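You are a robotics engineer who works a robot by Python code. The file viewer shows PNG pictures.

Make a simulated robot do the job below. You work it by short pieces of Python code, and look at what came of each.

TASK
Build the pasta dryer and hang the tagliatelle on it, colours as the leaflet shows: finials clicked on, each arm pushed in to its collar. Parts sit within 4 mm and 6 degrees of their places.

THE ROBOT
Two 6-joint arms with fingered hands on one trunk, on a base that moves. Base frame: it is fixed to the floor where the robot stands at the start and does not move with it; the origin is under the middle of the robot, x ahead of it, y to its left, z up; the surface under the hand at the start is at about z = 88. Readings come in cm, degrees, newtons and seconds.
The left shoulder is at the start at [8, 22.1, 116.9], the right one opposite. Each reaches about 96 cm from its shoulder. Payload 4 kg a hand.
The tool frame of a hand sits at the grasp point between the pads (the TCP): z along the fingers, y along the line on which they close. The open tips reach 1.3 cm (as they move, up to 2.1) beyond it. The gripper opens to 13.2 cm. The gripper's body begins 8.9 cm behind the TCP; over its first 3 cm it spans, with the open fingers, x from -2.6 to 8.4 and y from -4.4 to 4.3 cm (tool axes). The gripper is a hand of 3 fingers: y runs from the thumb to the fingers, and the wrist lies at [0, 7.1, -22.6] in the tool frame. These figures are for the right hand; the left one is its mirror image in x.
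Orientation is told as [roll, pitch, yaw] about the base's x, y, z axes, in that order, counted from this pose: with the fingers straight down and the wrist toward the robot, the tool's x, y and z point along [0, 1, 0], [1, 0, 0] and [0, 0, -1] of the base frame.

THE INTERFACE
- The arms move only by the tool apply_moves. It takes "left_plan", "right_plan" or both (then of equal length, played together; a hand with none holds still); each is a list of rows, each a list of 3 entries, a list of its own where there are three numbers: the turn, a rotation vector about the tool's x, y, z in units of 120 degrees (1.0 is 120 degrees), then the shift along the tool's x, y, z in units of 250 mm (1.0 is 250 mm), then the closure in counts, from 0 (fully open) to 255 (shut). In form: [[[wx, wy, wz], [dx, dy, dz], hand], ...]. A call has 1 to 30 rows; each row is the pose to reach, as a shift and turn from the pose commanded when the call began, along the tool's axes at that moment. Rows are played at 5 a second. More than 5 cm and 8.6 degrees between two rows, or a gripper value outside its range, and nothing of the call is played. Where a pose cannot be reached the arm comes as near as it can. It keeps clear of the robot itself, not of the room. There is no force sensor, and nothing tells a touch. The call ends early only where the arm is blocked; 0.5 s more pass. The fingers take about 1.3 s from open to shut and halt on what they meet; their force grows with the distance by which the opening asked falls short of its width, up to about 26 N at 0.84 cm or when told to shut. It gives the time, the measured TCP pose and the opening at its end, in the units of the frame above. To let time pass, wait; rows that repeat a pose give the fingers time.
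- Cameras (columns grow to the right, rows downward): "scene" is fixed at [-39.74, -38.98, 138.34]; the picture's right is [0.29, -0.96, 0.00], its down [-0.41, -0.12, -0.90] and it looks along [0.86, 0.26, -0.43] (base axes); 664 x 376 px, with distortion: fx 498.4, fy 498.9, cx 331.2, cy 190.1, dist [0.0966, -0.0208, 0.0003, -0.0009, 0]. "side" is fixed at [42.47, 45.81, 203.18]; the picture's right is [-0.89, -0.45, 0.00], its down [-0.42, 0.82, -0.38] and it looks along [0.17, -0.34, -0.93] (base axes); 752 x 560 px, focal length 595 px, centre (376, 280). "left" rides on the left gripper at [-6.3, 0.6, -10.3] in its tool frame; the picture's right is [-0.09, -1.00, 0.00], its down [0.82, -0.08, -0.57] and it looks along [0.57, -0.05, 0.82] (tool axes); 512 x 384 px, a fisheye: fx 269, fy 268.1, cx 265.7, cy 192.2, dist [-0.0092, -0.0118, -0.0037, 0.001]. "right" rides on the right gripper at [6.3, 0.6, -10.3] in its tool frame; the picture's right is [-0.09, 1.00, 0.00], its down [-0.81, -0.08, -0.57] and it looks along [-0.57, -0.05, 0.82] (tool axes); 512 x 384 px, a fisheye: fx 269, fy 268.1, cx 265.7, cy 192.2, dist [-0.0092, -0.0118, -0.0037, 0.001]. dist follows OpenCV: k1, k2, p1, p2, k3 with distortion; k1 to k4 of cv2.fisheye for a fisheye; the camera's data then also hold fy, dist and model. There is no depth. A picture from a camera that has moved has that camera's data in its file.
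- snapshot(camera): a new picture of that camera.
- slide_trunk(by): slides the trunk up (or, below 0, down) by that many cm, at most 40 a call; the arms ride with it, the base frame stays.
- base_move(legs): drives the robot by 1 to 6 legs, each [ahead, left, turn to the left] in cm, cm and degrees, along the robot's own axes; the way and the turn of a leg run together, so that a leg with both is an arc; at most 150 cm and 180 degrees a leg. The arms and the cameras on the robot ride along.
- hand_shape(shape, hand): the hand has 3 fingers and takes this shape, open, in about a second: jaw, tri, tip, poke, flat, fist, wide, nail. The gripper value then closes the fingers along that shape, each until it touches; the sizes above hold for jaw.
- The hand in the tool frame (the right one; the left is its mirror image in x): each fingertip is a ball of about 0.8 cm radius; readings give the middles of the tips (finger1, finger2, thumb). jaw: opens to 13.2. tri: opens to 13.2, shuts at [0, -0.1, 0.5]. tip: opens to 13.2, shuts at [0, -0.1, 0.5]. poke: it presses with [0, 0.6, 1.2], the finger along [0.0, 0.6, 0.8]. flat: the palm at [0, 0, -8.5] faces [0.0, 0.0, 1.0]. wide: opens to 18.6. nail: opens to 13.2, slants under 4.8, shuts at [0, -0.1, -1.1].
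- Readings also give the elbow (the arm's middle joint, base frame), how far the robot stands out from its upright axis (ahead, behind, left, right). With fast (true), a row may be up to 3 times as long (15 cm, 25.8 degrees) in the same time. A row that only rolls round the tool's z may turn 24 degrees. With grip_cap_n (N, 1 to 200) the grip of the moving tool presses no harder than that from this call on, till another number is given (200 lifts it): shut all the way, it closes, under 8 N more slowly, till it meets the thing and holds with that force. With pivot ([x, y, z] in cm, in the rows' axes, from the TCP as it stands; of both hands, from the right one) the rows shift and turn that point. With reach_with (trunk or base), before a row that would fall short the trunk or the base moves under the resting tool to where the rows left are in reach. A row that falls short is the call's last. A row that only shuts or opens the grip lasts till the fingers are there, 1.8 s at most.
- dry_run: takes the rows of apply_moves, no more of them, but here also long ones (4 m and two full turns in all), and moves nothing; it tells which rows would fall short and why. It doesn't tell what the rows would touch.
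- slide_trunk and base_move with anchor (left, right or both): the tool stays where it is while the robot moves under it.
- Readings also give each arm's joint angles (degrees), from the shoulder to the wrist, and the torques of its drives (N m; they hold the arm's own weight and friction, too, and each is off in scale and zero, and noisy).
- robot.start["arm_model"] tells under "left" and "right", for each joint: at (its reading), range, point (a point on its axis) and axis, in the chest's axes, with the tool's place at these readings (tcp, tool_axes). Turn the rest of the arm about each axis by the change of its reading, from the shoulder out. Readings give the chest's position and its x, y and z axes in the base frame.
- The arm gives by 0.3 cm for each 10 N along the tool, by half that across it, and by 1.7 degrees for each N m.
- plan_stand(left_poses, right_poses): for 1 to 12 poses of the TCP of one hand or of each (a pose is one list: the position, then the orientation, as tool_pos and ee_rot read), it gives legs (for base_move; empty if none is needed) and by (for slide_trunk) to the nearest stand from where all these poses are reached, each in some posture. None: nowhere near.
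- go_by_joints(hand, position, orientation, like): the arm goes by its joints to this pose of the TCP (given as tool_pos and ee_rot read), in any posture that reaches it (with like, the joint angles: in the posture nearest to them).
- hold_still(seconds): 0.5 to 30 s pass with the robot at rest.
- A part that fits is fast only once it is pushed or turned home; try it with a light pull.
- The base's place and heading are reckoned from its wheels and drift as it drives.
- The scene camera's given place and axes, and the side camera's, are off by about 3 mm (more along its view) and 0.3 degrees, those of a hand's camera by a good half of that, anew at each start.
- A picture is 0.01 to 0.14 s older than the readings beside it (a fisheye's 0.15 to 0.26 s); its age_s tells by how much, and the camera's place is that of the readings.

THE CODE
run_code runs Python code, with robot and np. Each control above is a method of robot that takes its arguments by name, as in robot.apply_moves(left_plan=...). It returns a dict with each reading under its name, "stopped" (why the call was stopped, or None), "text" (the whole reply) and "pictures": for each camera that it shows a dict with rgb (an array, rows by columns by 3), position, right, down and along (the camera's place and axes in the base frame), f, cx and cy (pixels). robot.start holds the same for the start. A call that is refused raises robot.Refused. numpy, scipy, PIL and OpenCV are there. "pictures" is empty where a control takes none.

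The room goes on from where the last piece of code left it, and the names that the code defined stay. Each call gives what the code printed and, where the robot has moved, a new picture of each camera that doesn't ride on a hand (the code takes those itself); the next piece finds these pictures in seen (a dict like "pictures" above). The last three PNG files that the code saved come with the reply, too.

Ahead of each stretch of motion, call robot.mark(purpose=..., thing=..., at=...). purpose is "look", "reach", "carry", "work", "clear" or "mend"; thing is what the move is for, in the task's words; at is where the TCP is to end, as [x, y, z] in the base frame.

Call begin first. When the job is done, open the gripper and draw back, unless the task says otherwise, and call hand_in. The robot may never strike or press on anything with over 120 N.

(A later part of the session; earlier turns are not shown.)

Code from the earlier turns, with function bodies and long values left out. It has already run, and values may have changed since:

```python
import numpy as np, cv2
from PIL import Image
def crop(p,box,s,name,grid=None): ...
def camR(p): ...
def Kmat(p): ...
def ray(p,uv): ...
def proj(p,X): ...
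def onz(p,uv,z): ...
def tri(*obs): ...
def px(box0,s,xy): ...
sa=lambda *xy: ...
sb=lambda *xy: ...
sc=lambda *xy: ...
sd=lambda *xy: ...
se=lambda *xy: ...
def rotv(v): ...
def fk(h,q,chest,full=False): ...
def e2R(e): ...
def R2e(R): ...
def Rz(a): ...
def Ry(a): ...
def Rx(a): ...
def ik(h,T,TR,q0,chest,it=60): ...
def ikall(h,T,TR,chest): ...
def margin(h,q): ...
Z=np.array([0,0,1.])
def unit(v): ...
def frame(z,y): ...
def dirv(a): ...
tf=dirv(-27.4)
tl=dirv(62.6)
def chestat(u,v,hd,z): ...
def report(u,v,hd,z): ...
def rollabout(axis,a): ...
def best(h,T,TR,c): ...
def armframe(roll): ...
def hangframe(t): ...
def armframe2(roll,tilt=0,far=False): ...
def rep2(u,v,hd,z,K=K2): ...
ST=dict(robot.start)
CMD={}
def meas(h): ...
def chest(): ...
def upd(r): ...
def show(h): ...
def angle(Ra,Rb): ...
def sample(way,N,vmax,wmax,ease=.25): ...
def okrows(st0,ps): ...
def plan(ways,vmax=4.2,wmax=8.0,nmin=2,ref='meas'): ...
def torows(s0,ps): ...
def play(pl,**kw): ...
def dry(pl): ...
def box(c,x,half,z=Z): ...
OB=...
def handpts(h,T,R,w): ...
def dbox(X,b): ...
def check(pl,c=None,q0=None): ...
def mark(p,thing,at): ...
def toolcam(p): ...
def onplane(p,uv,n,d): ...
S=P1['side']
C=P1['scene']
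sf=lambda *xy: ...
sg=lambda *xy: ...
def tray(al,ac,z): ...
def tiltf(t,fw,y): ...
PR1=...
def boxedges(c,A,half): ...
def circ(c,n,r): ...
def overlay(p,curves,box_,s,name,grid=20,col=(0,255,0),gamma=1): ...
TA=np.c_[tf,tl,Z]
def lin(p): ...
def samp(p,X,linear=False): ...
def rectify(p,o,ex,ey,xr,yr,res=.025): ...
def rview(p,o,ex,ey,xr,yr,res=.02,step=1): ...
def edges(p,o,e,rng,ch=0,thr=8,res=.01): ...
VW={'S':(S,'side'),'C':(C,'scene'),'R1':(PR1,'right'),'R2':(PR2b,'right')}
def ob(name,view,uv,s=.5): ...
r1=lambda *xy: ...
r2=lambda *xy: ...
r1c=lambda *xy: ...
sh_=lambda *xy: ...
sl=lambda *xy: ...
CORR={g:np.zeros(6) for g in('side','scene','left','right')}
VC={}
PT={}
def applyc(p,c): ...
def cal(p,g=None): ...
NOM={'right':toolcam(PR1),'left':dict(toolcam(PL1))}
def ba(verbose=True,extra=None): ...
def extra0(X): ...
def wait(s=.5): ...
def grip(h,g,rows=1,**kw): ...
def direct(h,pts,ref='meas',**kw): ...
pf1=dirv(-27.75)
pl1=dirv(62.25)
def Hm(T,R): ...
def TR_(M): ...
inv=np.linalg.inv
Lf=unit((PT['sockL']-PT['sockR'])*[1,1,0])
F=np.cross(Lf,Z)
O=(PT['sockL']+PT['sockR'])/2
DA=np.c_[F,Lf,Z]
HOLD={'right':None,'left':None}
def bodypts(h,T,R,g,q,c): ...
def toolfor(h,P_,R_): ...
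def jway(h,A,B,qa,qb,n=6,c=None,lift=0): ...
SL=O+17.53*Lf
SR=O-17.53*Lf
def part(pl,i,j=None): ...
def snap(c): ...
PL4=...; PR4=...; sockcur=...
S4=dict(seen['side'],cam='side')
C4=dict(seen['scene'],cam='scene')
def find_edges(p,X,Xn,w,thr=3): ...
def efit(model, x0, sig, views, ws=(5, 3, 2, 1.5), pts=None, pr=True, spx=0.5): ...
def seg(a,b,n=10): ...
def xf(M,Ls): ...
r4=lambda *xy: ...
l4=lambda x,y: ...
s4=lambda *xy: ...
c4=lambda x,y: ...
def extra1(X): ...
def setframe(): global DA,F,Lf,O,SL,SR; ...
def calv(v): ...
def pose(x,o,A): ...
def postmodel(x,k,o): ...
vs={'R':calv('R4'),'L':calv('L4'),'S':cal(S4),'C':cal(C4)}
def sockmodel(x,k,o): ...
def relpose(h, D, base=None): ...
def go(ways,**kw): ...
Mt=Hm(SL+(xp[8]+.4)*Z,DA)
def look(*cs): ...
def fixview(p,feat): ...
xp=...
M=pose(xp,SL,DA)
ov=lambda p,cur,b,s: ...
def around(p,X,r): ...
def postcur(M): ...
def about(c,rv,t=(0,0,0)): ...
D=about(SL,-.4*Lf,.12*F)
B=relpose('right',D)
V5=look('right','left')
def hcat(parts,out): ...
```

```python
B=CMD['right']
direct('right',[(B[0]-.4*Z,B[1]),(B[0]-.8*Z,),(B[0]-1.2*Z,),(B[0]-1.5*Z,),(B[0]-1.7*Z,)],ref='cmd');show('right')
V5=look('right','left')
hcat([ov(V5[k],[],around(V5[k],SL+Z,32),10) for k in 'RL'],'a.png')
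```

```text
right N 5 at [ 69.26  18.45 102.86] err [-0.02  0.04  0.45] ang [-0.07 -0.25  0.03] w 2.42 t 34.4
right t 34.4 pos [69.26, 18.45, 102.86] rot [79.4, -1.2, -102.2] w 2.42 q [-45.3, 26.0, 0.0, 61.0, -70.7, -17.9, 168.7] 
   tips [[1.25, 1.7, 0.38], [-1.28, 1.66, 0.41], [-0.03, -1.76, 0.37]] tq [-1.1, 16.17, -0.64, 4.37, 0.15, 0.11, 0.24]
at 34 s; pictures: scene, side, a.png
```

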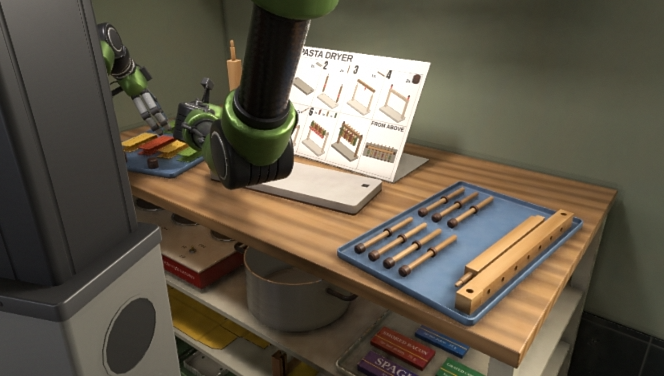

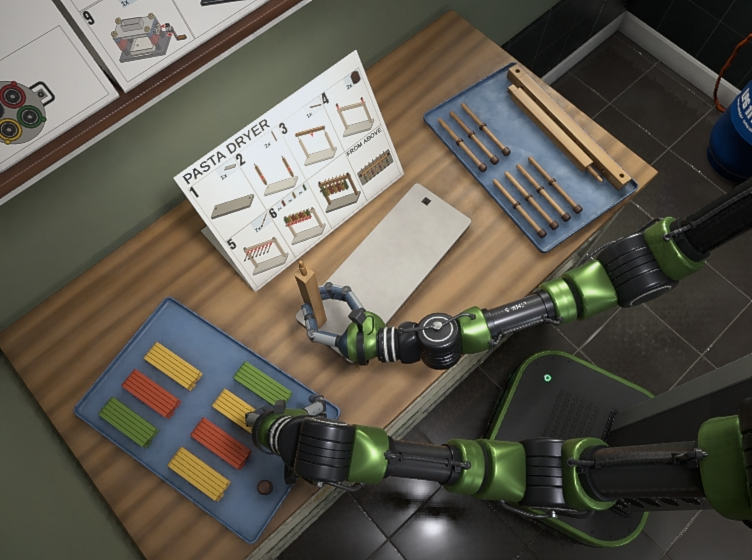

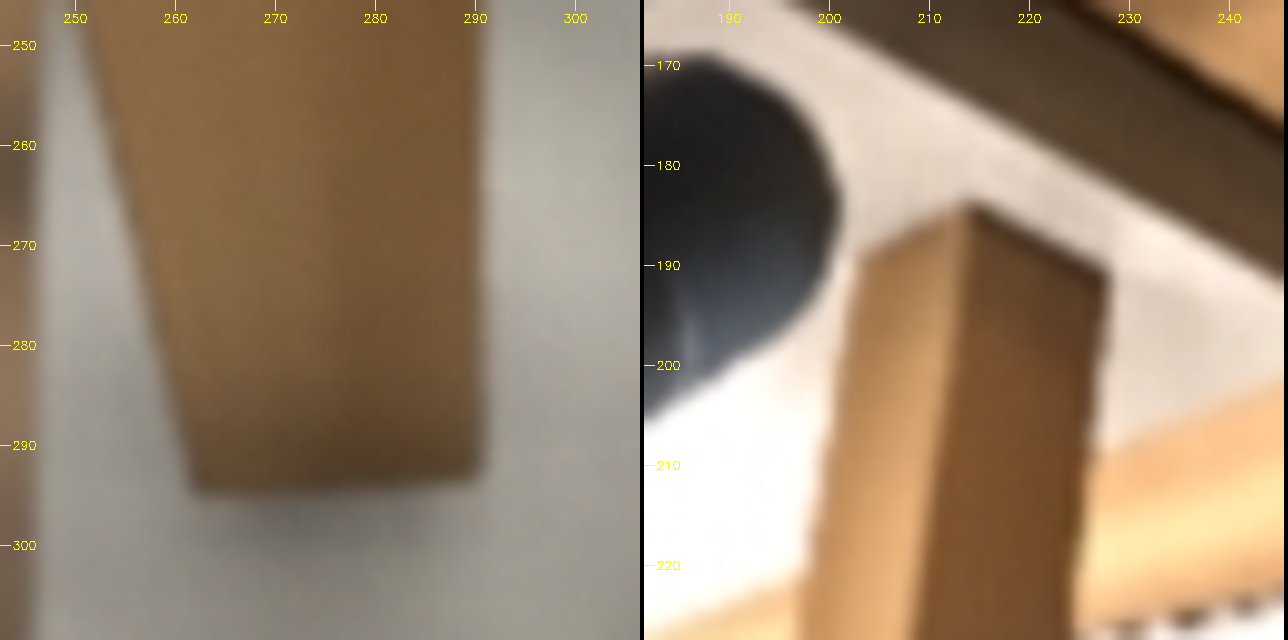

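```python
VL=applyc(snap('left'),CORR['left']+VC['L4']);print(VL['position'],vs['L']['position'])
VL.update({k:vs['L'][k] for k in('position','right','down','along')})
for z in(0,.1,.2): print(z,proj(VL,[SL+1.15*(a*F+b*Lf)+z*Z for a,b in((-1,1),(1,1),(-1,-1))]))
overlay(VL,[[SL+1.15*(a*F+b*Lf) for a,b in((1,1),(-1,1),(-1,-1))]],(195,172,240,205),24,'a.png',5)
print(VL['rgb'][182:192,220],VL['rgb'][182:192,208])
```

```text
[ 58.08  44.8  106.56] [ 58.12  44.81 106.55]
0 [[213.54 182.74]
 [227.97 190.57]
 [201.98 188.78]]
0.1 [[213.42 183.46]
 [227.88 191.27]
 [201.85 189.48]]
0.2 [[213.3  184.18]
 [227.79 191.98]
 [201.72 190.18]]
[[242 223 206]
 [240 222 205]
 [238 218 203]
 [221 202 187]
 [179 159 143]
 [113  90  72]
 [ 84  59  37]
 [ 95  66  41]
 [103  72  46]
 [106  74  47]] [[241 221 204]
 [237 218 200]
 [232 212 194]
 [219 196 178]
 [196 168 146]
 [171 136 108]
 [159 120  84]
 [165 121  80]
 [173 127  83]
 [179 132  86]]
at 34 s; pictures: a.png
```

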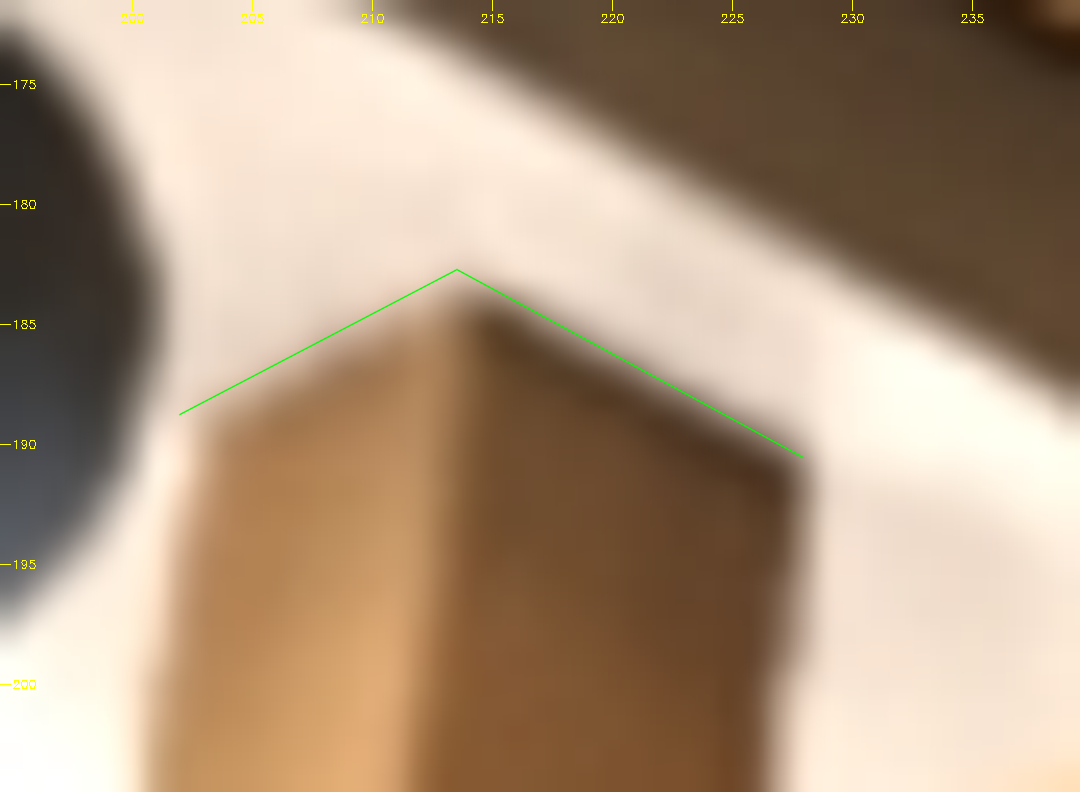

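```python
B=CMD['right'];Bseat=B
direct('right',[(B[0]-.2*Z,B[1]),(B[0]-.35*Z,)],ref='cmd');show('right');a=snap('left')
direct('right',[(B[0]+.2*Z,B[1]),(B[0]+.7*Z,)],ref='cmd');show('right');b=snap('left')
hcat([(crop,p,(195,172,240,205),14) for p in(a,b)],'a.png')
```

```text
right N 2 at [ 69.14  18.44 102.82] err [-0.14  0.03  0.76] ang [ 0.11 -0.39  0.04] w 2.44 t 35.2
right t 35.2 pos [69.14, 18.44, 102.82] rot [79.5, -1.0, -102.2] w 2.44 q [-45.3, 26.2, 0.0, 60.2, -72.9, -17.8, 170.8] 
   tips [[1.25, 1.7, 0.38], [-1.28, 1.66, 0.41], [-0.05, -1.83, 0.14]] tq [-0.57, 12.55, -0.65, 1.34, 1.16, 0.01, 0.73]
right N 2 at [ 69.24  18.35 103.26] err [-0.04 -0.06  0.15] ang [0.11 0.12 0.03] w 2.44 t 36.2
right t 36.2 pos [69.24, 18.35, 103.26] rot [79.0, -1.1, -102.2] w 2.44 q [-45.2, 25.8, 0.0, 62.2, -67.3, -18.3, 165.2] 
   tips [[1.25, 1.7, 0.38], [-1.28, 1.66, 0.41], [-0.05, -1.83, 0.14]] tq [-0.66, 19.73, -0.52, 7.43, -0.75, 0.34, -0.27]
at 36 s; pictures: scene, side, a.png
```

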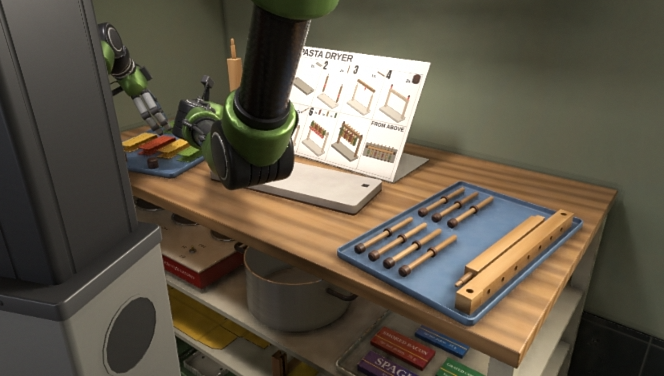

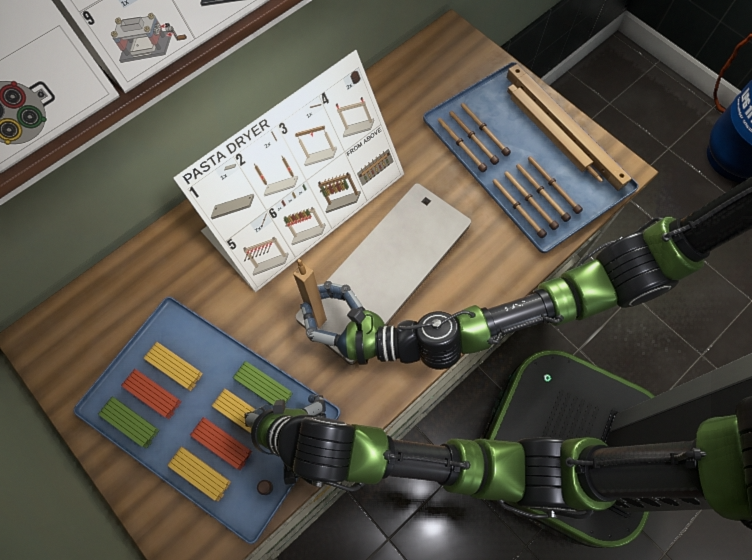

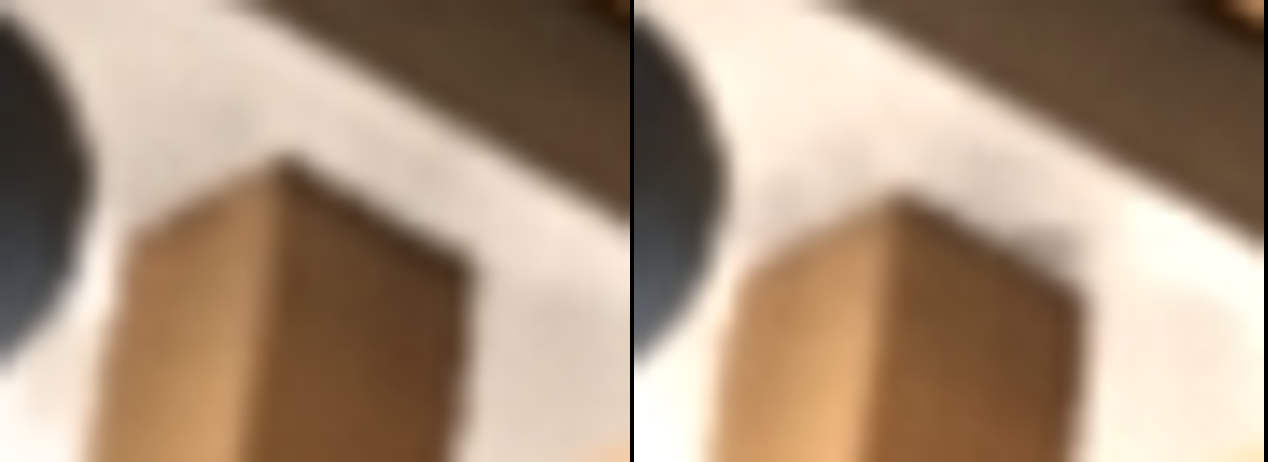

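```python
B=Bseat
direct('right',[(B[0]+.35*Z,B[1]),(B[0]+.1*Z,)],ref='cmd')
mark('clear','first post',B[0]-7*B[1][:,2])
direct('right',[(B[0]+.25*Z,B[1],235),(B[0]+.35*Z,B[1],200),(B[0]+.35*Z,B[1],180),(B[0]+.35*Z,B[1],180)],ref='cmd')
HOLD['right']=None
OB['postL']=box(SL+14.7*Z,F,(1.15,1.15,14.7))
T,R=CMD['right'];A=(T-6.5*F+2.5*Z,R);qa=ik('right',*A,ST['right_joint angles'],chest())[0]
Rp2=tiltf(12,pf1,pl1);B2=(tray(61.3,-18.6,94.5),Rp2);qb=best('right',*B2,chest());print(qa,qb)
jw=jway('right',A,B2,qa,qb,8);way=[(T-3*F+.8*Z,R),A]
for i,(T_,R_) in enumerate(jw):
    t=(i+1)/8;way.append((T_+np.sin(np.pi*t)*(-8*F+1*Z)+(2*Z if i==6 else 0),R_,190))
pl=plan({'right':way},ref='cmd');check(pl);dry(pl)
```

```text
right N 2 at [ 69.24  18.32 102.85] err [-0.04 -0.09  0.34] ang [0.09 0.02 0.03] w 2.44 t 37.1
right N 4 at [ 69.13  18.4  102.88] err [-0.15 -0.01  0.12] ang [0.09 0.02 0.03] w 3.9 t 38.7
[-51.1   20.05   0.    74.01 -60.09 -26.38 157.26] [  21.08    4.14    0.    106.84  -41.99 -100.99  -91.07]
right N 37 margin 3 maxdq 9 min|q6| 18 qend [  21.    4.    0.  107.  -42. -101.  -91.] {'table': (5.0, 37, 0), 'trayparts': (1.8, 37, 0), 'postL': (0.6, 0, 0)}
 arm-arm 4.7 4
every row is in reach
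right fingertips at the last pose, as now bent (base frame): [[46.2, -41.9, 93.7], [48.3, -42.9, 94.2], [44.7, -47.3, 94.0]]
at 39 s; pictures: scene, side
```

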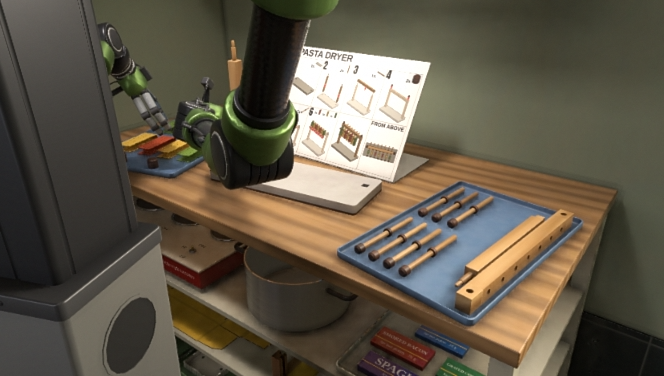

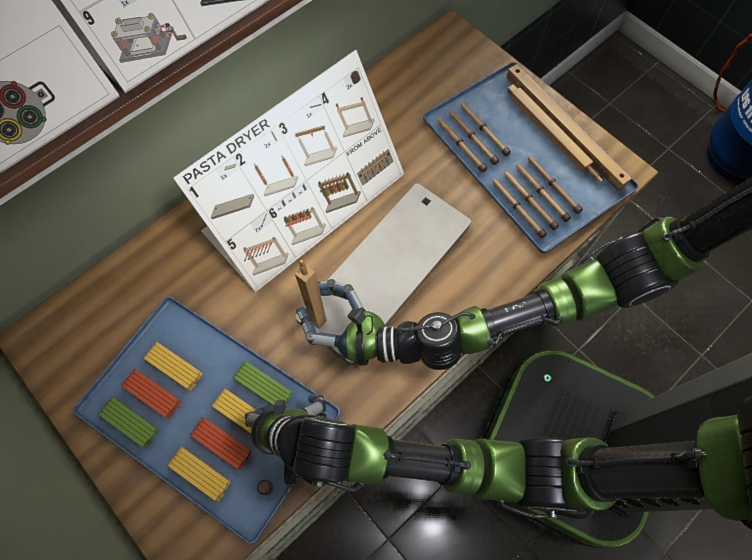

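```python
play(part(pl,0,7));mark('reach','second post',tray(61.8,-18,90));play(part(pl,7));show('right')
PR6=snap('right');p=cal(PR6)
for al in(56,58.5,68,72): print(al,edges(p,tray(al,0,90.4),tl,(-26.5,-16),thr=14))
for al in(56,58.5,68,72): print(al,edges(p,tray(al,0,91.1),tl,(-26.5,-16),thr=14))
T,R=meas('right');print([( round(float((T+R@t)@tl),2),round(float((T+R@t)[2]),2)) for t in p['tips']],toolcam(PR6)['position'])
crop(p,(100,40,440,340),3.5,'b.png',20)
```

```text
right N 7 at [ 64.84   9.69 109.09] err [-0.05 -0.11  0.07] ang [-0.2   0.27  0.13] w 3.44 t 40.6
right N 30 at [ 46.   -44.79  94.53] err [ 0.14 -0.07  0.03] ang [ 0.09 -0.05  0.15] w 3.46 t 47.6
right t 47.6 pos [46.0, -44.79, 94.53] rot [-12.0, -0.1, 62.4] w 3.46 q [21.2, 3.9, 0.0, 107.6, -41.8, -101.2, -91.4] 
   tips [[1.18, 2.51, 0.58], [-1.16, 2.54, 0.47], [0.04, -2.6, 0.38]] tq [-1.07, 11.37, -0.48, 5.44, -0.56, 0.04, 0.05]
56 [(-25.75, -50), (-25.48, 98), (-22.63, -96), (-22.26, -15), (-21.49, 114), (-19.12, -56)]
58.5 [(-25.76, -55), (-25.49, 99), (-22.63, -98), (-21.51, 116), (-19.12, -49)]
68 [(-24.05, 23), (-23.66, 42), (-22.66, -64), (-21.55, 87), (-19.14, -40)]
72 [(-25.85, -27), (-25.55, 51), (-22.69, -47), (-21.54, 57), (-19.15, -32)]
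56 [(-25.32, -56), (-25.07, 102), (-22.37, -97), (-21.31, 115), (-19.06, -57)]
58.5 [(-25.34, -53), (-25.08, 98), (-22.38, -105), (-21.32, 122), (-19.08, -43)]
68 [(-24.25, 57), (-22.43, -62), (-22.06, -26), (-21.36, 81), (-19.07, -46)]
72 [(-25.42, -27), (-25.11, 50), (-22.44, -48), (-21.35, 57), (-19.1, -28)]
[(-16.08, 93.72), (-16.06, 94.32), (-21.2, 94.15)] [  6.34   0.65 -10.3 ]
at 48 s; pictures: scene, side, b.png
```

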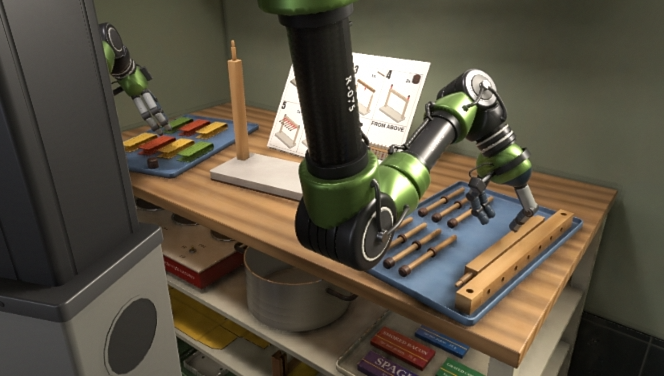

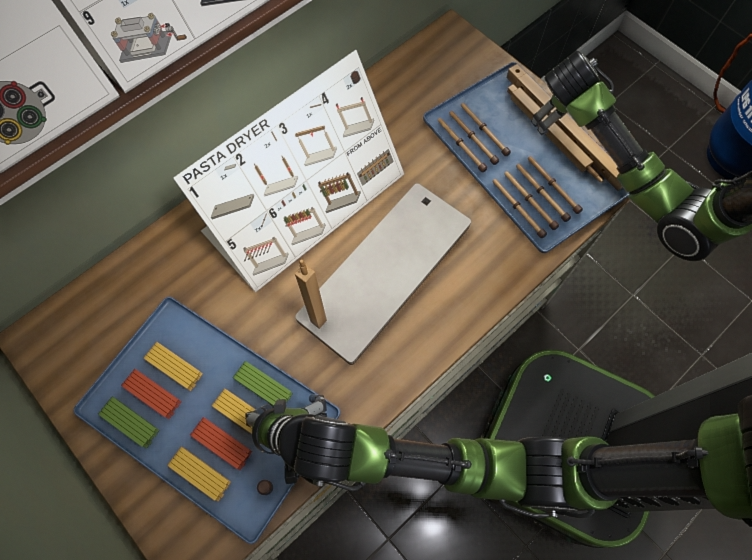

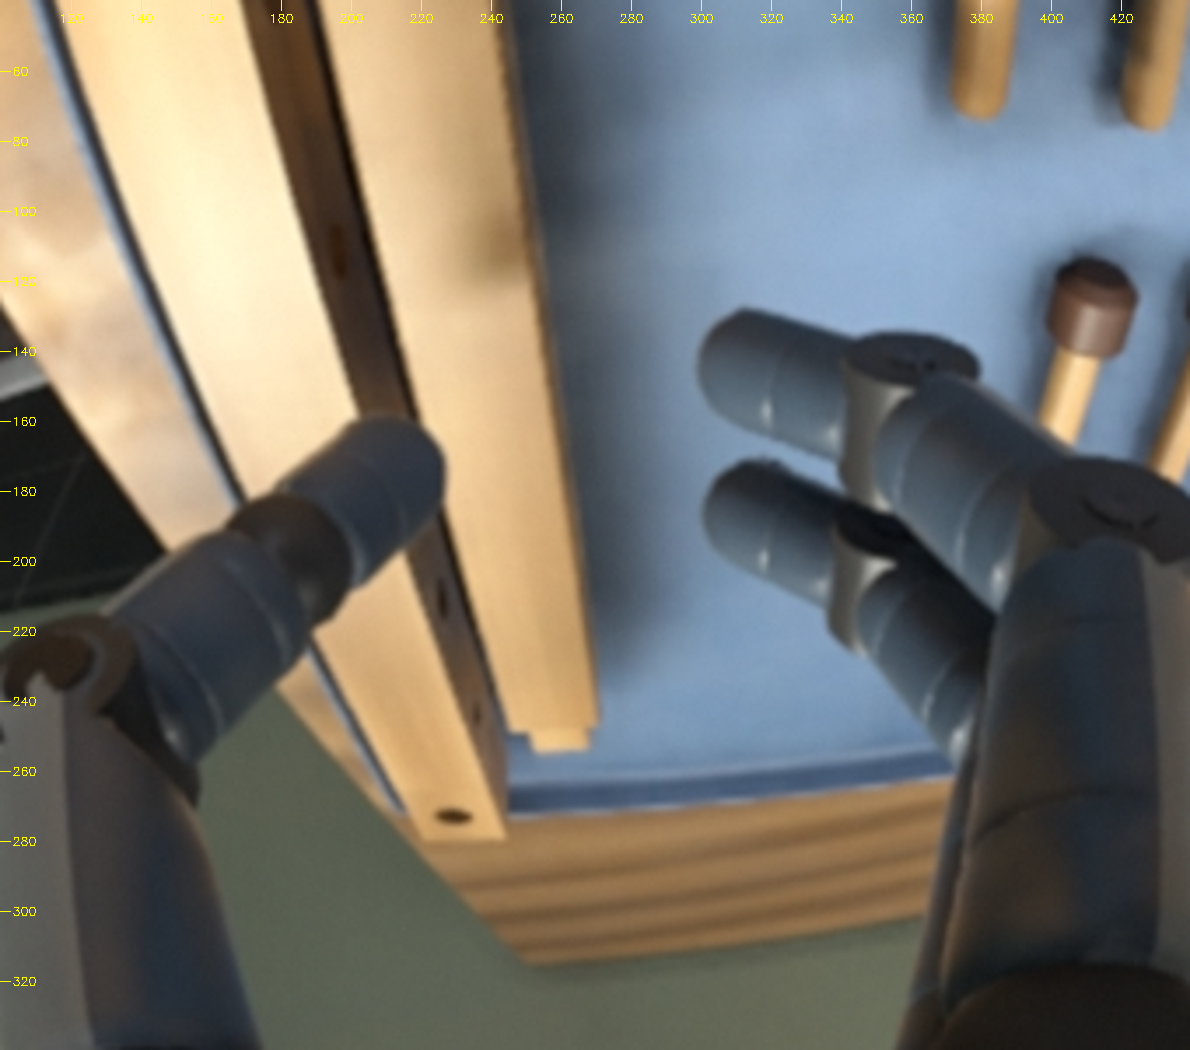

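```python
T0,R_=CMD['right'];dz=94.15-90.85
Tp=T0+.1*tl+.5*tf-dz*Z
direct('right',[(Tp+1.8*Z,R_),(Tp+.7*Z,),(Tp+.2*Z,),(Tp,)],ref='cmd');show('right')
mark('work','second post',Tp+2.6*tl)
direct('right',[(Tp+.4*tl,R_),(Tp+1.1*tl,),(Tp+1.8*tl,),(Tp+2.4*tl,),(Tp+2.7*tl,)],ref='cmd');show('right')
p=cal(snap('right'))
for al in(56,58.5,68,72): print(al,edges(p,tray(al,0,90.4),tl,(-26.5,-14),thr=14))
T,R=meas('right');print([( round(float((T+R@t)@tl),2),round(float((T+R@t)[2]),2)) for t in p['tips']],toolcam(p)['position'])
crop(p,(100,40,440,340),3,'b.png',20)
```

```text
right N 4 at [ 46.4  -45.    92.19] err [ 0.05 -0.14  0.99] ang [-1.03 -0.02 -0.05] w 3.64 t 48.8
right t 48.8 pos [46.4, -45.0, 92.19] rot [-12.5, 0.9, 62.2] w 3.64 q [20.7, 3.7, 0.0, 103.1, -42.6, -97.6, -87.8] 
   tips [[1.18, 2.51, 0.58], [-1.16, 2.54, 0.47], [-0.02, -2.65, 0.38]] tq [-2.21, 1.97, -0.6, -2.24, 2.24, -1.01, -0.24]
right N 5 at [ 47.62 -42.59  92.11] err [ 0.02 -0.12  0.91] ang [-1.29  0.12  0.06] w 3.09 t 50.4
right t 50.4 pos [47.62, -42.59, 92.11] rot [-12.5, 1.2, 62.3] w 3.09 q [16.9, 4.3, 0.0, 102.3, -43.3, -100.0, -85.1] 
   tips [[1.18, 2.51, 0.58], [-1.16, 2.54, 0.47], [-0.02, -2.16, 0.31]] tq [-2.09, 2.73, -0.32, -0.75, 2.08, -0.72, -0.31]
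56 [(-25.86, 16), (-23.02, -80), (-22.23, -21), (-18.8, 88), (-16.47, -54), (-16.16, -22)]
58.5 [(-23.03, -81), (-18.8, 71), (-16.47, -40)]
68 [(-18.84, 55), (-16.48, -43), (-16.18, -15)]
72 [(-25.81, 55), (-23.05, -40), (-18.86, 40), (-16.49, -27)]
[(-13.4, 91.24), (-13.37, 91.85), (-18.06, 91.86)] [  6.33   0.58 -10.23]
at 51 s; pictures: scene, side, b.png
```

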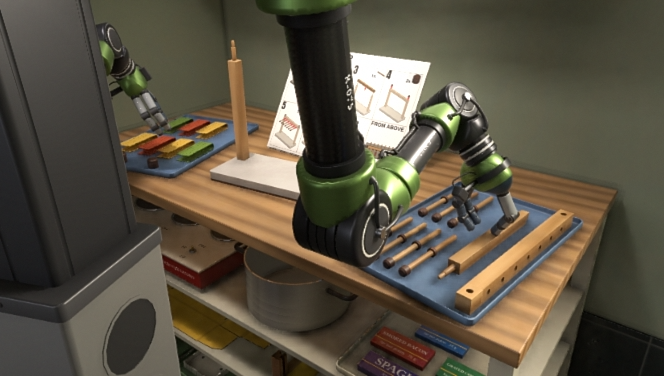

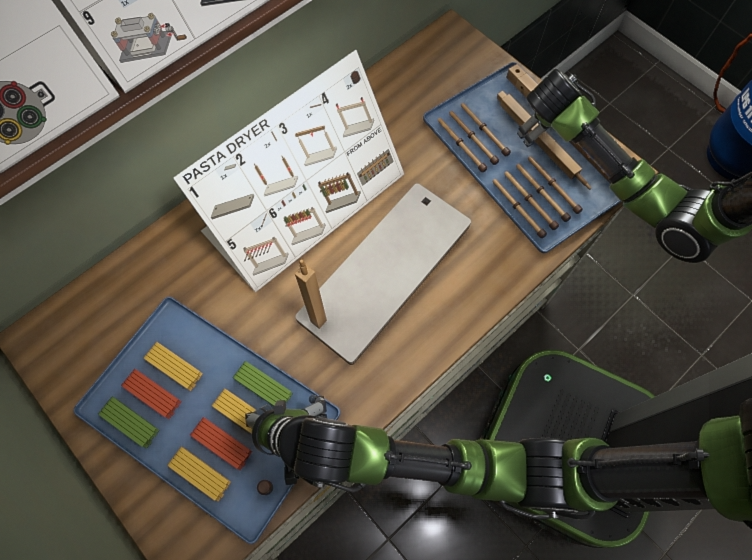

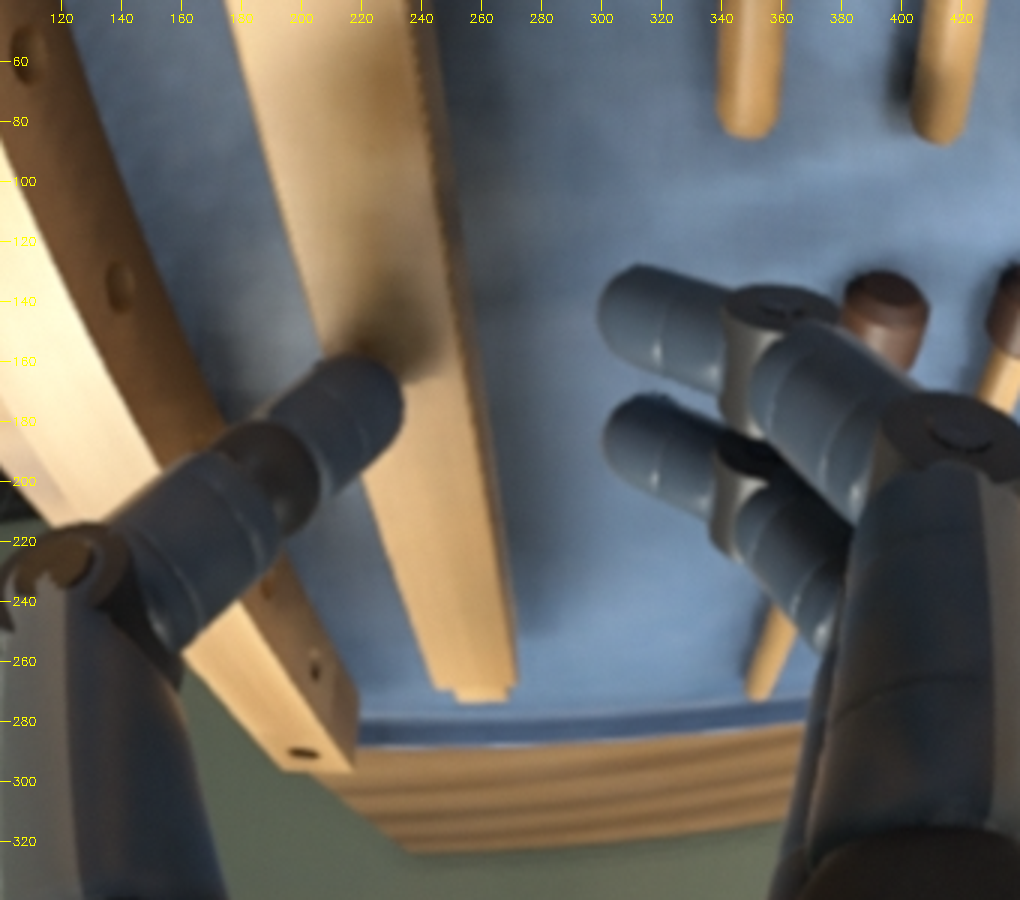

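```python
C7=cal(dict(seen['scene'],cam='scene'));S7=cal(dict(seen['side'],cam='side'))
T,R=meas('right');tipw=[T+R@t for t in p['tips']]
cur=boxedges(tray(61.9,-17.64,89.25),TA,(12.45,1.15,1.15))
hcat([ov(q,cur+[circ(t,t-q['position'],.8) for t in tipw],around(q,tipw[2],32),10) for q in(C7,S7)],'a.png')
T1,R1_=PR1['tool'];q=cal(PR1,'right')
overlay(q,[circ(T1+R1_@t,T1+R1_@t-q['position'],.8) for t in np.array([[1.19,7.5,.51],[-1.17,7.45,.52],[.01,-7.53,.38]])],(80,110,460,220),3.5,'b.png')
hcat([(crop,C7,around(C7,tipw[2],32),10),(crop,p,(170,130,270,230),6.4)],'c.png')
```

```text
at 51 s; pictures: a.png, b.png, c.png
```

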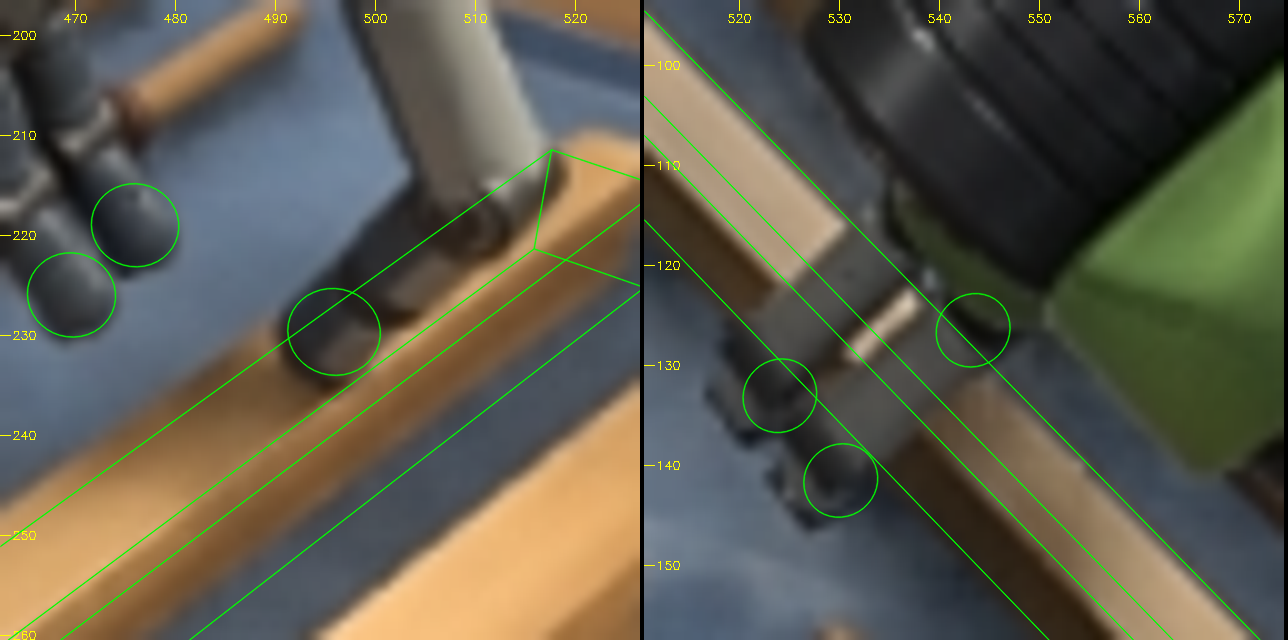

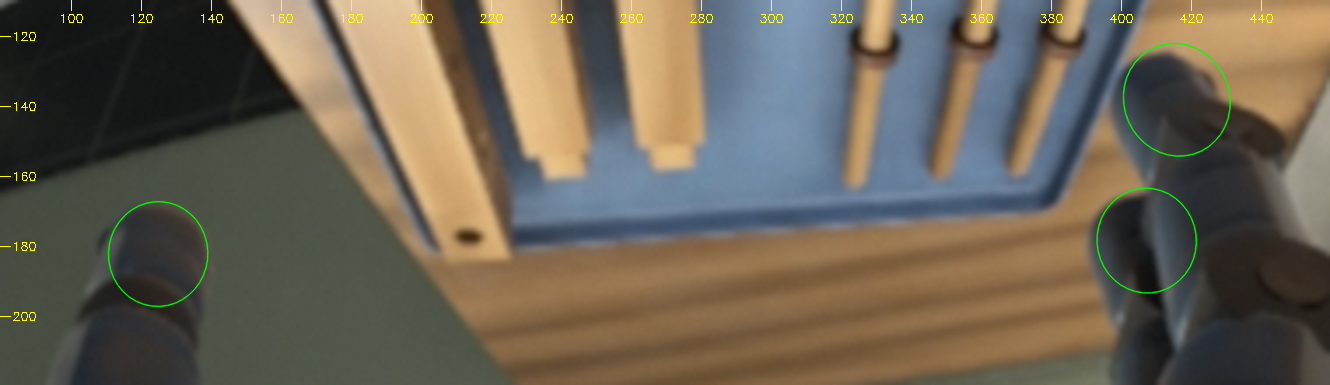

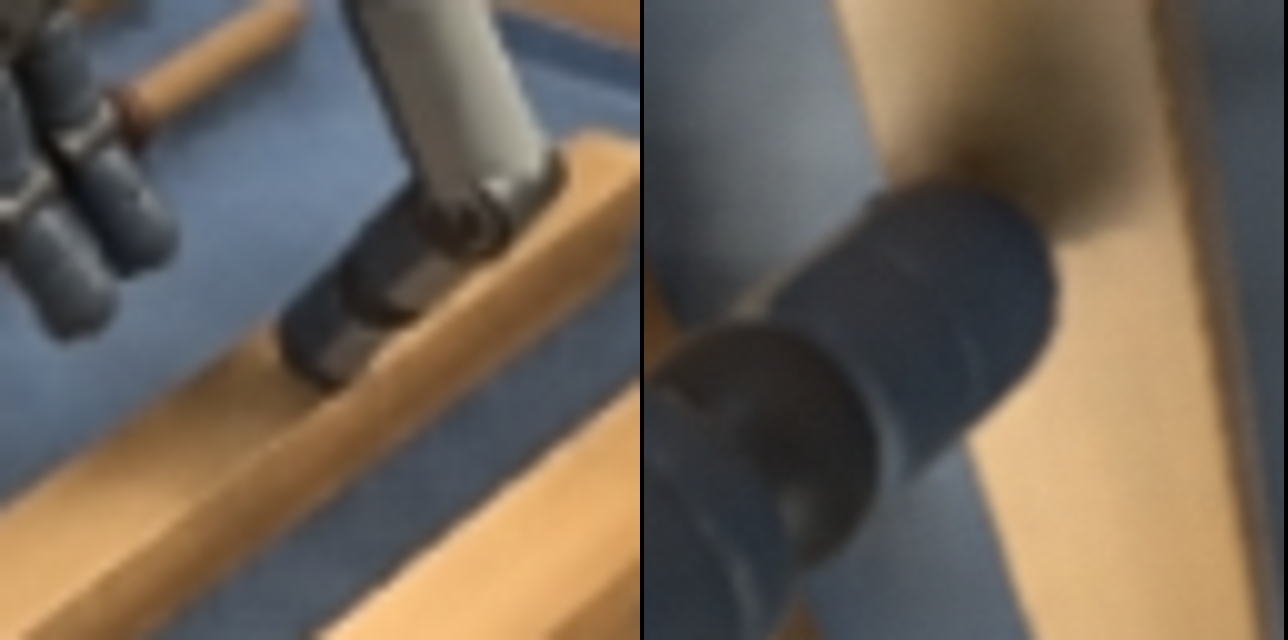

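```python
def lying(x,k):
    ac,zt,w,h,yaw=x[:5];d=dirv(-27.4+yaw);n=np.cross(Z,d);o=tray(61.9,ac,zt)
    def L(s,dz,a,b): return seg(o+s*w/2*n+dz*Z+a*d,o+s*w/2*n+dz*Z+b*d)
    if k=='C': return [L(1,0,-12,-2),L(-1,0,-12,-3),L(-1,-h,-11,-3),L(-1,0,5,12)]
    if k=='S': return [L(1,0,-12,-4),L(-1,0,-12,-4),L(1,-h,-12,-4),L(1,0,4,12),L(-1,0,4,12),L(1,-h,6,12)]
    if k=='R': return [L(1,0,-7,12),L(-1,0,-7,-2),L(-1,0,4,12),L(1,-h,-7,6)]
x=efit(lying,[-17.55,90.8,2.25,2.25,0],[.3,.4,.1,.1,1],{'C':C7,'S':S7,'R':p},ws=(3,2,1.5))
def lying0(x,k):
    ac,zt,w,h,yaw=x[:5];d=dirv(-27.4+yaw);n=np.cross(Z,d);o=tray(61.9,ac,zt)
    def L(s,dz,a,b): return seg(o+s*w/2*n+dz*Z+a*d,o+s*w/2*n+dz*Z+b*d)
    if k=='C': return [L(1,0,-12,12),L(-1,0,-12,12)]
    if k=='S': return [L(1,0,-12,12),L(-1,0,-12,12),L(1,-h,-12,12)]
    return [L(1,0,-6,12),L(-1,0,-6,12)]
x=efit(lying0,[-15.9,90.6,2.3,2.3,0],[.3,.4,.1,.1,1],{'C':cal(C,'scene'),'S':cal(S,'side'),'R':calv('R1'),'R2':calv('R2')},ws=(3,2,1.5))
hcat([(crop,q,(400,170,600,330),3.4) for q in(C,C7)],'a.png')
```

```text
fit [-17.492, 90.872, 2.285, 2.189, -0.199]
 sd [0.009, 0.031, 0.019, 0.071, 0.079]
   C [0.4, -0.1, 0.1, 0.2]
   S [1.4, 1.2, None, 1.4, 1.3, 1.4]
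   R [-0.9, -0.1, -0.1, 0.0]
fit [-15.769, 90.692, 2.346, 2.312, -0.185]
 sd [0.009, 0.035, 0.019, 0.072, 0.088]
   C [0.0, -0.1]
   S [0.0, -0.1, 0.0]
   R [-0.2, -0.4]
   R2 [0.2, 0.2]
at 51 s; pictures: a.png
```

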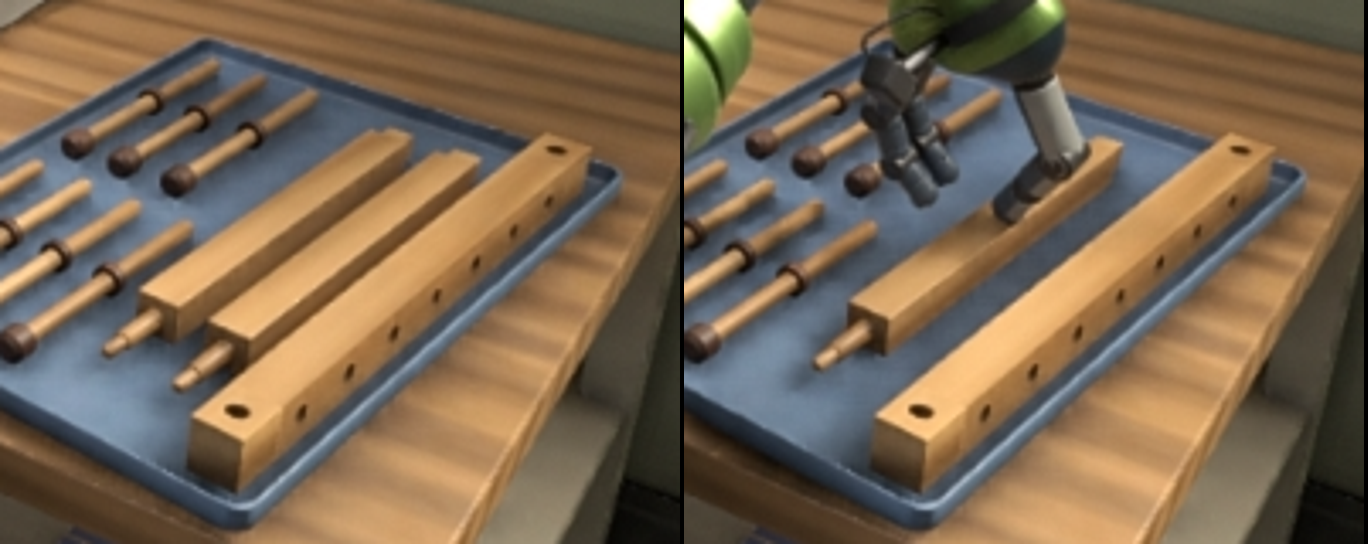

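```python
T0=CMD['right'][0];print(T0@tf,T0@tl,T0[2])
mark('reach','second post',tray(61.7,-17.45,90.25))
direct('right',[(T0+.8*Z,Rp2),(T0+1.5*Z-.3*tl,),(tray(61.7,-17.0,92.7),),(tray(61.7,-17.35,92.3),)],ref='cmd')
p=cal(snap('right'))
for al in(56,58.5,68,72): print(al,edges(p,tray(al,0,90.7),tl,(-26.5,-14),thr=14))
T,R=meas('right');print([( round(float((T+R@t)@tl),2),round(float((T+R@t)[2]),2)) for t in p['tips']],toolcam(p)['position'])
tcp=applyc(NOM['right'],CORR['right']);q=dict(p);q.update({k:tcp[k] for k in('position','right','down','along')})
crop(p,(100,40,440,340),3,'b.png',20)
```

```text
61.8 -15.800000000000002 91.19999999999999
right N 4 at [ 46.83 -43.74  92.24] err [ 0.04  0.06 -0.06] ang [ 0.22 -0.    0.05] w 3.44 t 52.1
56 [(-25.59, 24), (-22.83, -96), (-22.26, -15), (-18.42, 70), (-16.13, -31)]
58.5 [(-22.84, -97), (-18.4, 62), (-16.12, -60)]
68 [(-24.09, 53), (-22.9, -57), (-22.2, -18), (-18.47, 65), (-16.16, -53)]
72 [(-26.39, 25), (-25.68, 18), (-22.92, -46), (-18.5, 44), (-16.19, -29)]
[(-14.76, 91.44), (-14.75, 92.03), (-19.87, 91.86)] [  6.28   0.57 -10.3 ]
at 52 s; pictures: scene, side, b.png
```

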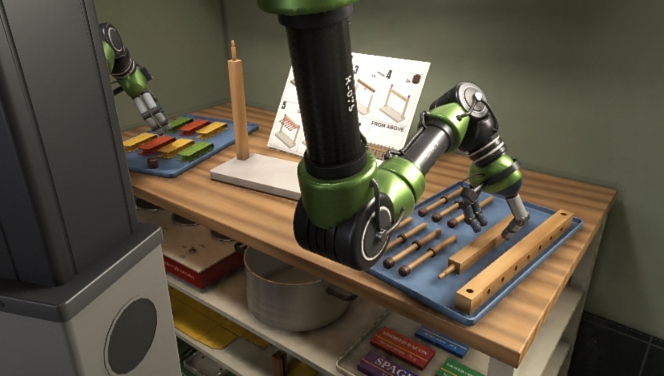

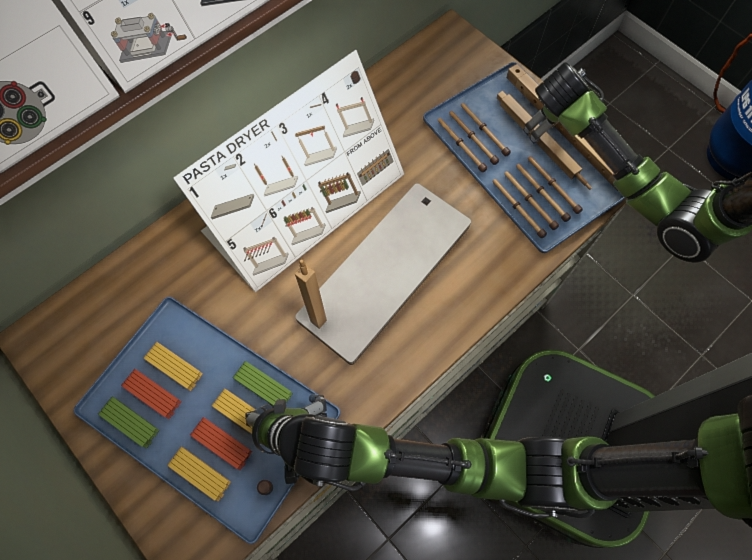

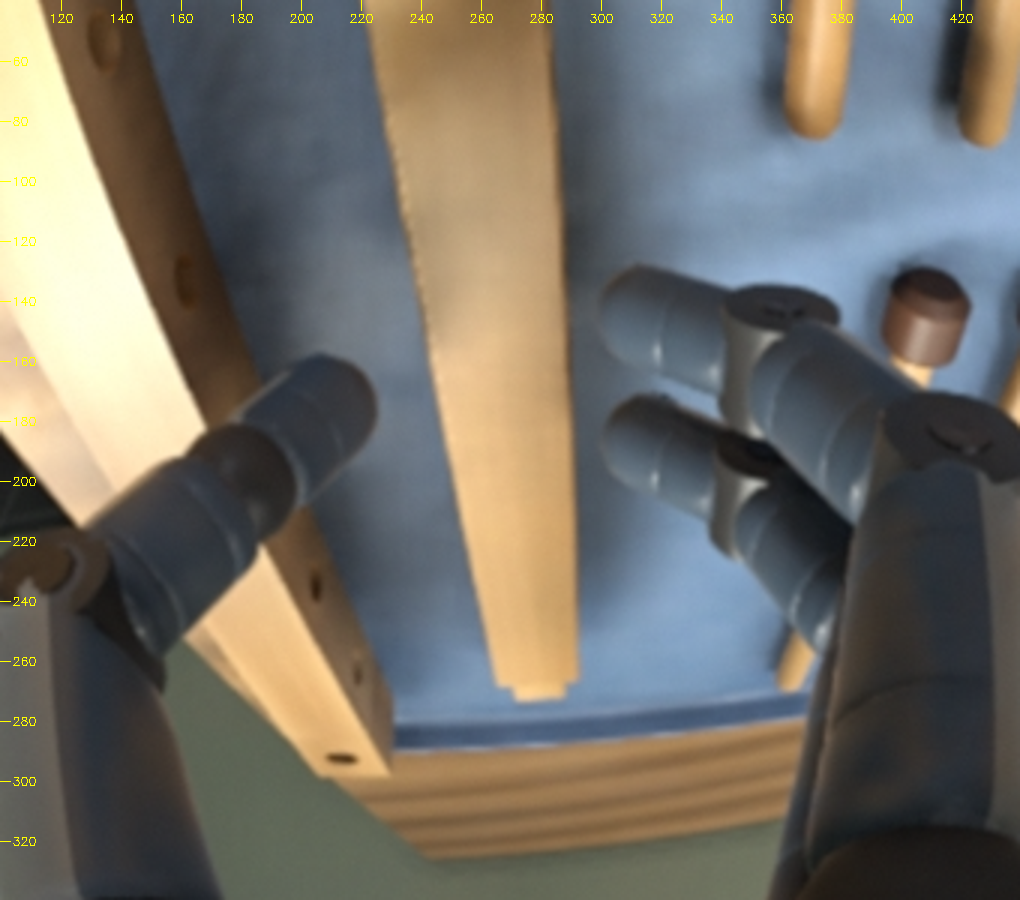

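```python
direct('right',[(tray(61.7,-17.35,91.4),Rp2),(tray(61.7,-17.35,90.6),),(tray(61.7,-17.35,90.2),),(tray(61.7,-17.35,90.2),None,220),(tray(61.7,-17.35,90.2),None,255),(tray(61.7,-17.35,90.2),),(tray(61.7,-17.35,90.2),)],ref='cmd');show('right')
d=dirv(-27.7);Rpost=np.c_[-Z,-np.cross(Z,d),-d]
HOLD['right']=inv(Hm(*CMD['right']))@Hm(tray(74.3,-17.35,89.75),Rpost);print(HOLD['right'])
T,R=CMD['right'];A=(T+Z*8,R);qa=ik('right',*A,ST['right_joint angles'],chest())[0]
B=toolfor('right',SR+(1.75+2.5)*Z,DA);qb=ikall('right',*B,chest())[1];print(qa,qb)
jw=jway('right',A,B,qa,qb,8)
way=[(T+Z*4,R),A]
for i,(T_,R_) in enumerate(jw):
    t=(i+1)/8;way.append((T_+np.sin(np.pi*t)*(-3*F+4*Z)+(2.0*Z if i<2 else 0),R_))
pl=plan({'right':way},ref='cmd');check(pl)
for i,(T_,R_,g) in enumerate(pl['right']):
    if i%3==0:
        M=Hm(T_,R_)@HOLD['right'];print(i,T_,'tenon',M[:3,3]-1.7*M[:3,2],'pin',M[:3,3]+30*M[:3,2])
dry(pl)
```

```text
right N 7 at [ 46.75 -43.83  90.16] err [-0.04 -0.03 -0.04] ang [0.14 0.04 0.05] w 2.27 t 54.6
right t 54.6 pos [46.75, -43.83, 90.16] rot [-11.9, -0.1, 62.3] w 2.27 q [19.5, 3.2, 0.0, 101.0, -41.4, -96.7, -85.2] 
   tips [[1.2, 1.84, 0.48], [-1.23, 1.81, 0.48], [-0.05, -1.66, 0.2]] tq [-0.57, 11.35, -0.31, 6.45, -0.69, 0.12, 0.0]
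[[  0.21  -0.     0.98 -12.23]
 [ -0.    -1.    -0.     0.08]
 [  0.98   0.    -0.21   3.06]
 [  0.     0.     0.     1.  ]]
[  19.03    6.51    0.    110.43  -43.56 -106.6   -93.82] [ -7.29 -10.33   0.   114.14  43.97 -31.34  54.7 ]
right N 32 margin 9 maxdq 7 min|q6| 31 qend [ -7. -10.   0. 114.  44. -31.  55.] {'table': (0.4, 0, 47), 'board': (2.1, 32, 47), 'trayparts': (-2.8, 0, 47)}
 arm-arm 34.9 16
0 [ 46.79 -43.8   90.2 ] tenon [ 59.49 -50.39  89.75] pin [ 31.42 -35.65  89.75]
3 [ 46.79 -43.8   97.02] tenon [ 59.49 -50.39  96.57] pin [ 31.42 -35.65  96.57]
6 [ 52.24 -39.69 101.29] tenon [ 64.37 -46.66 104.31] pin [ 37.87 -31.01  96.7 ]
9 [ 56.99 -34.16 104.08] tenon [ 67.22 -42.63 109.41] pin [ 45.21 -23.55  96.89]
12 [ 60.   -28.99 105.53] tenon [ 67.9  -39.68 110.82] pin [ 51.22 -15.61  98.68]
15 [ 61.61 -24.92 108.57] tenon [ 67.44 -37.63 111.59] pin [ 55.44  -9.09 104.77]
18 [ 62.3  -22.1  110.89] tenon [ 66.56 -35.74 110.07] pin [ 58.07  -5.25 111.98]
21 [ 62.45 -20.27 111.61] tenon [ 65.59 -33.18 106.3 ] pin [ 59.59  -4.46 118.31]
24 [ 62.44 -18.94 111.51] tenon [ 64.73 -29.36 101.97] pin [ 60.62  -6.35 123.38]
27 [ 62.25 -17.76 110.02] tenon [ 63.77 -24.16  97.32] pin [ 61.35 -10.2  125.68]
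30 [ 61.94 -16.36 107.95] tenon [ 62.58 -17.96  93.74] pin [ 62.11 -14.75 125.28]
every row is in reach
right fingertips at the last pose, as now bent (base frame): [[62.2, -17.9, 108.3], [61.7, -17.7, 105.9], [62.4, -14.3, 107.2]]
at 55 s; pictures: scene, side
```

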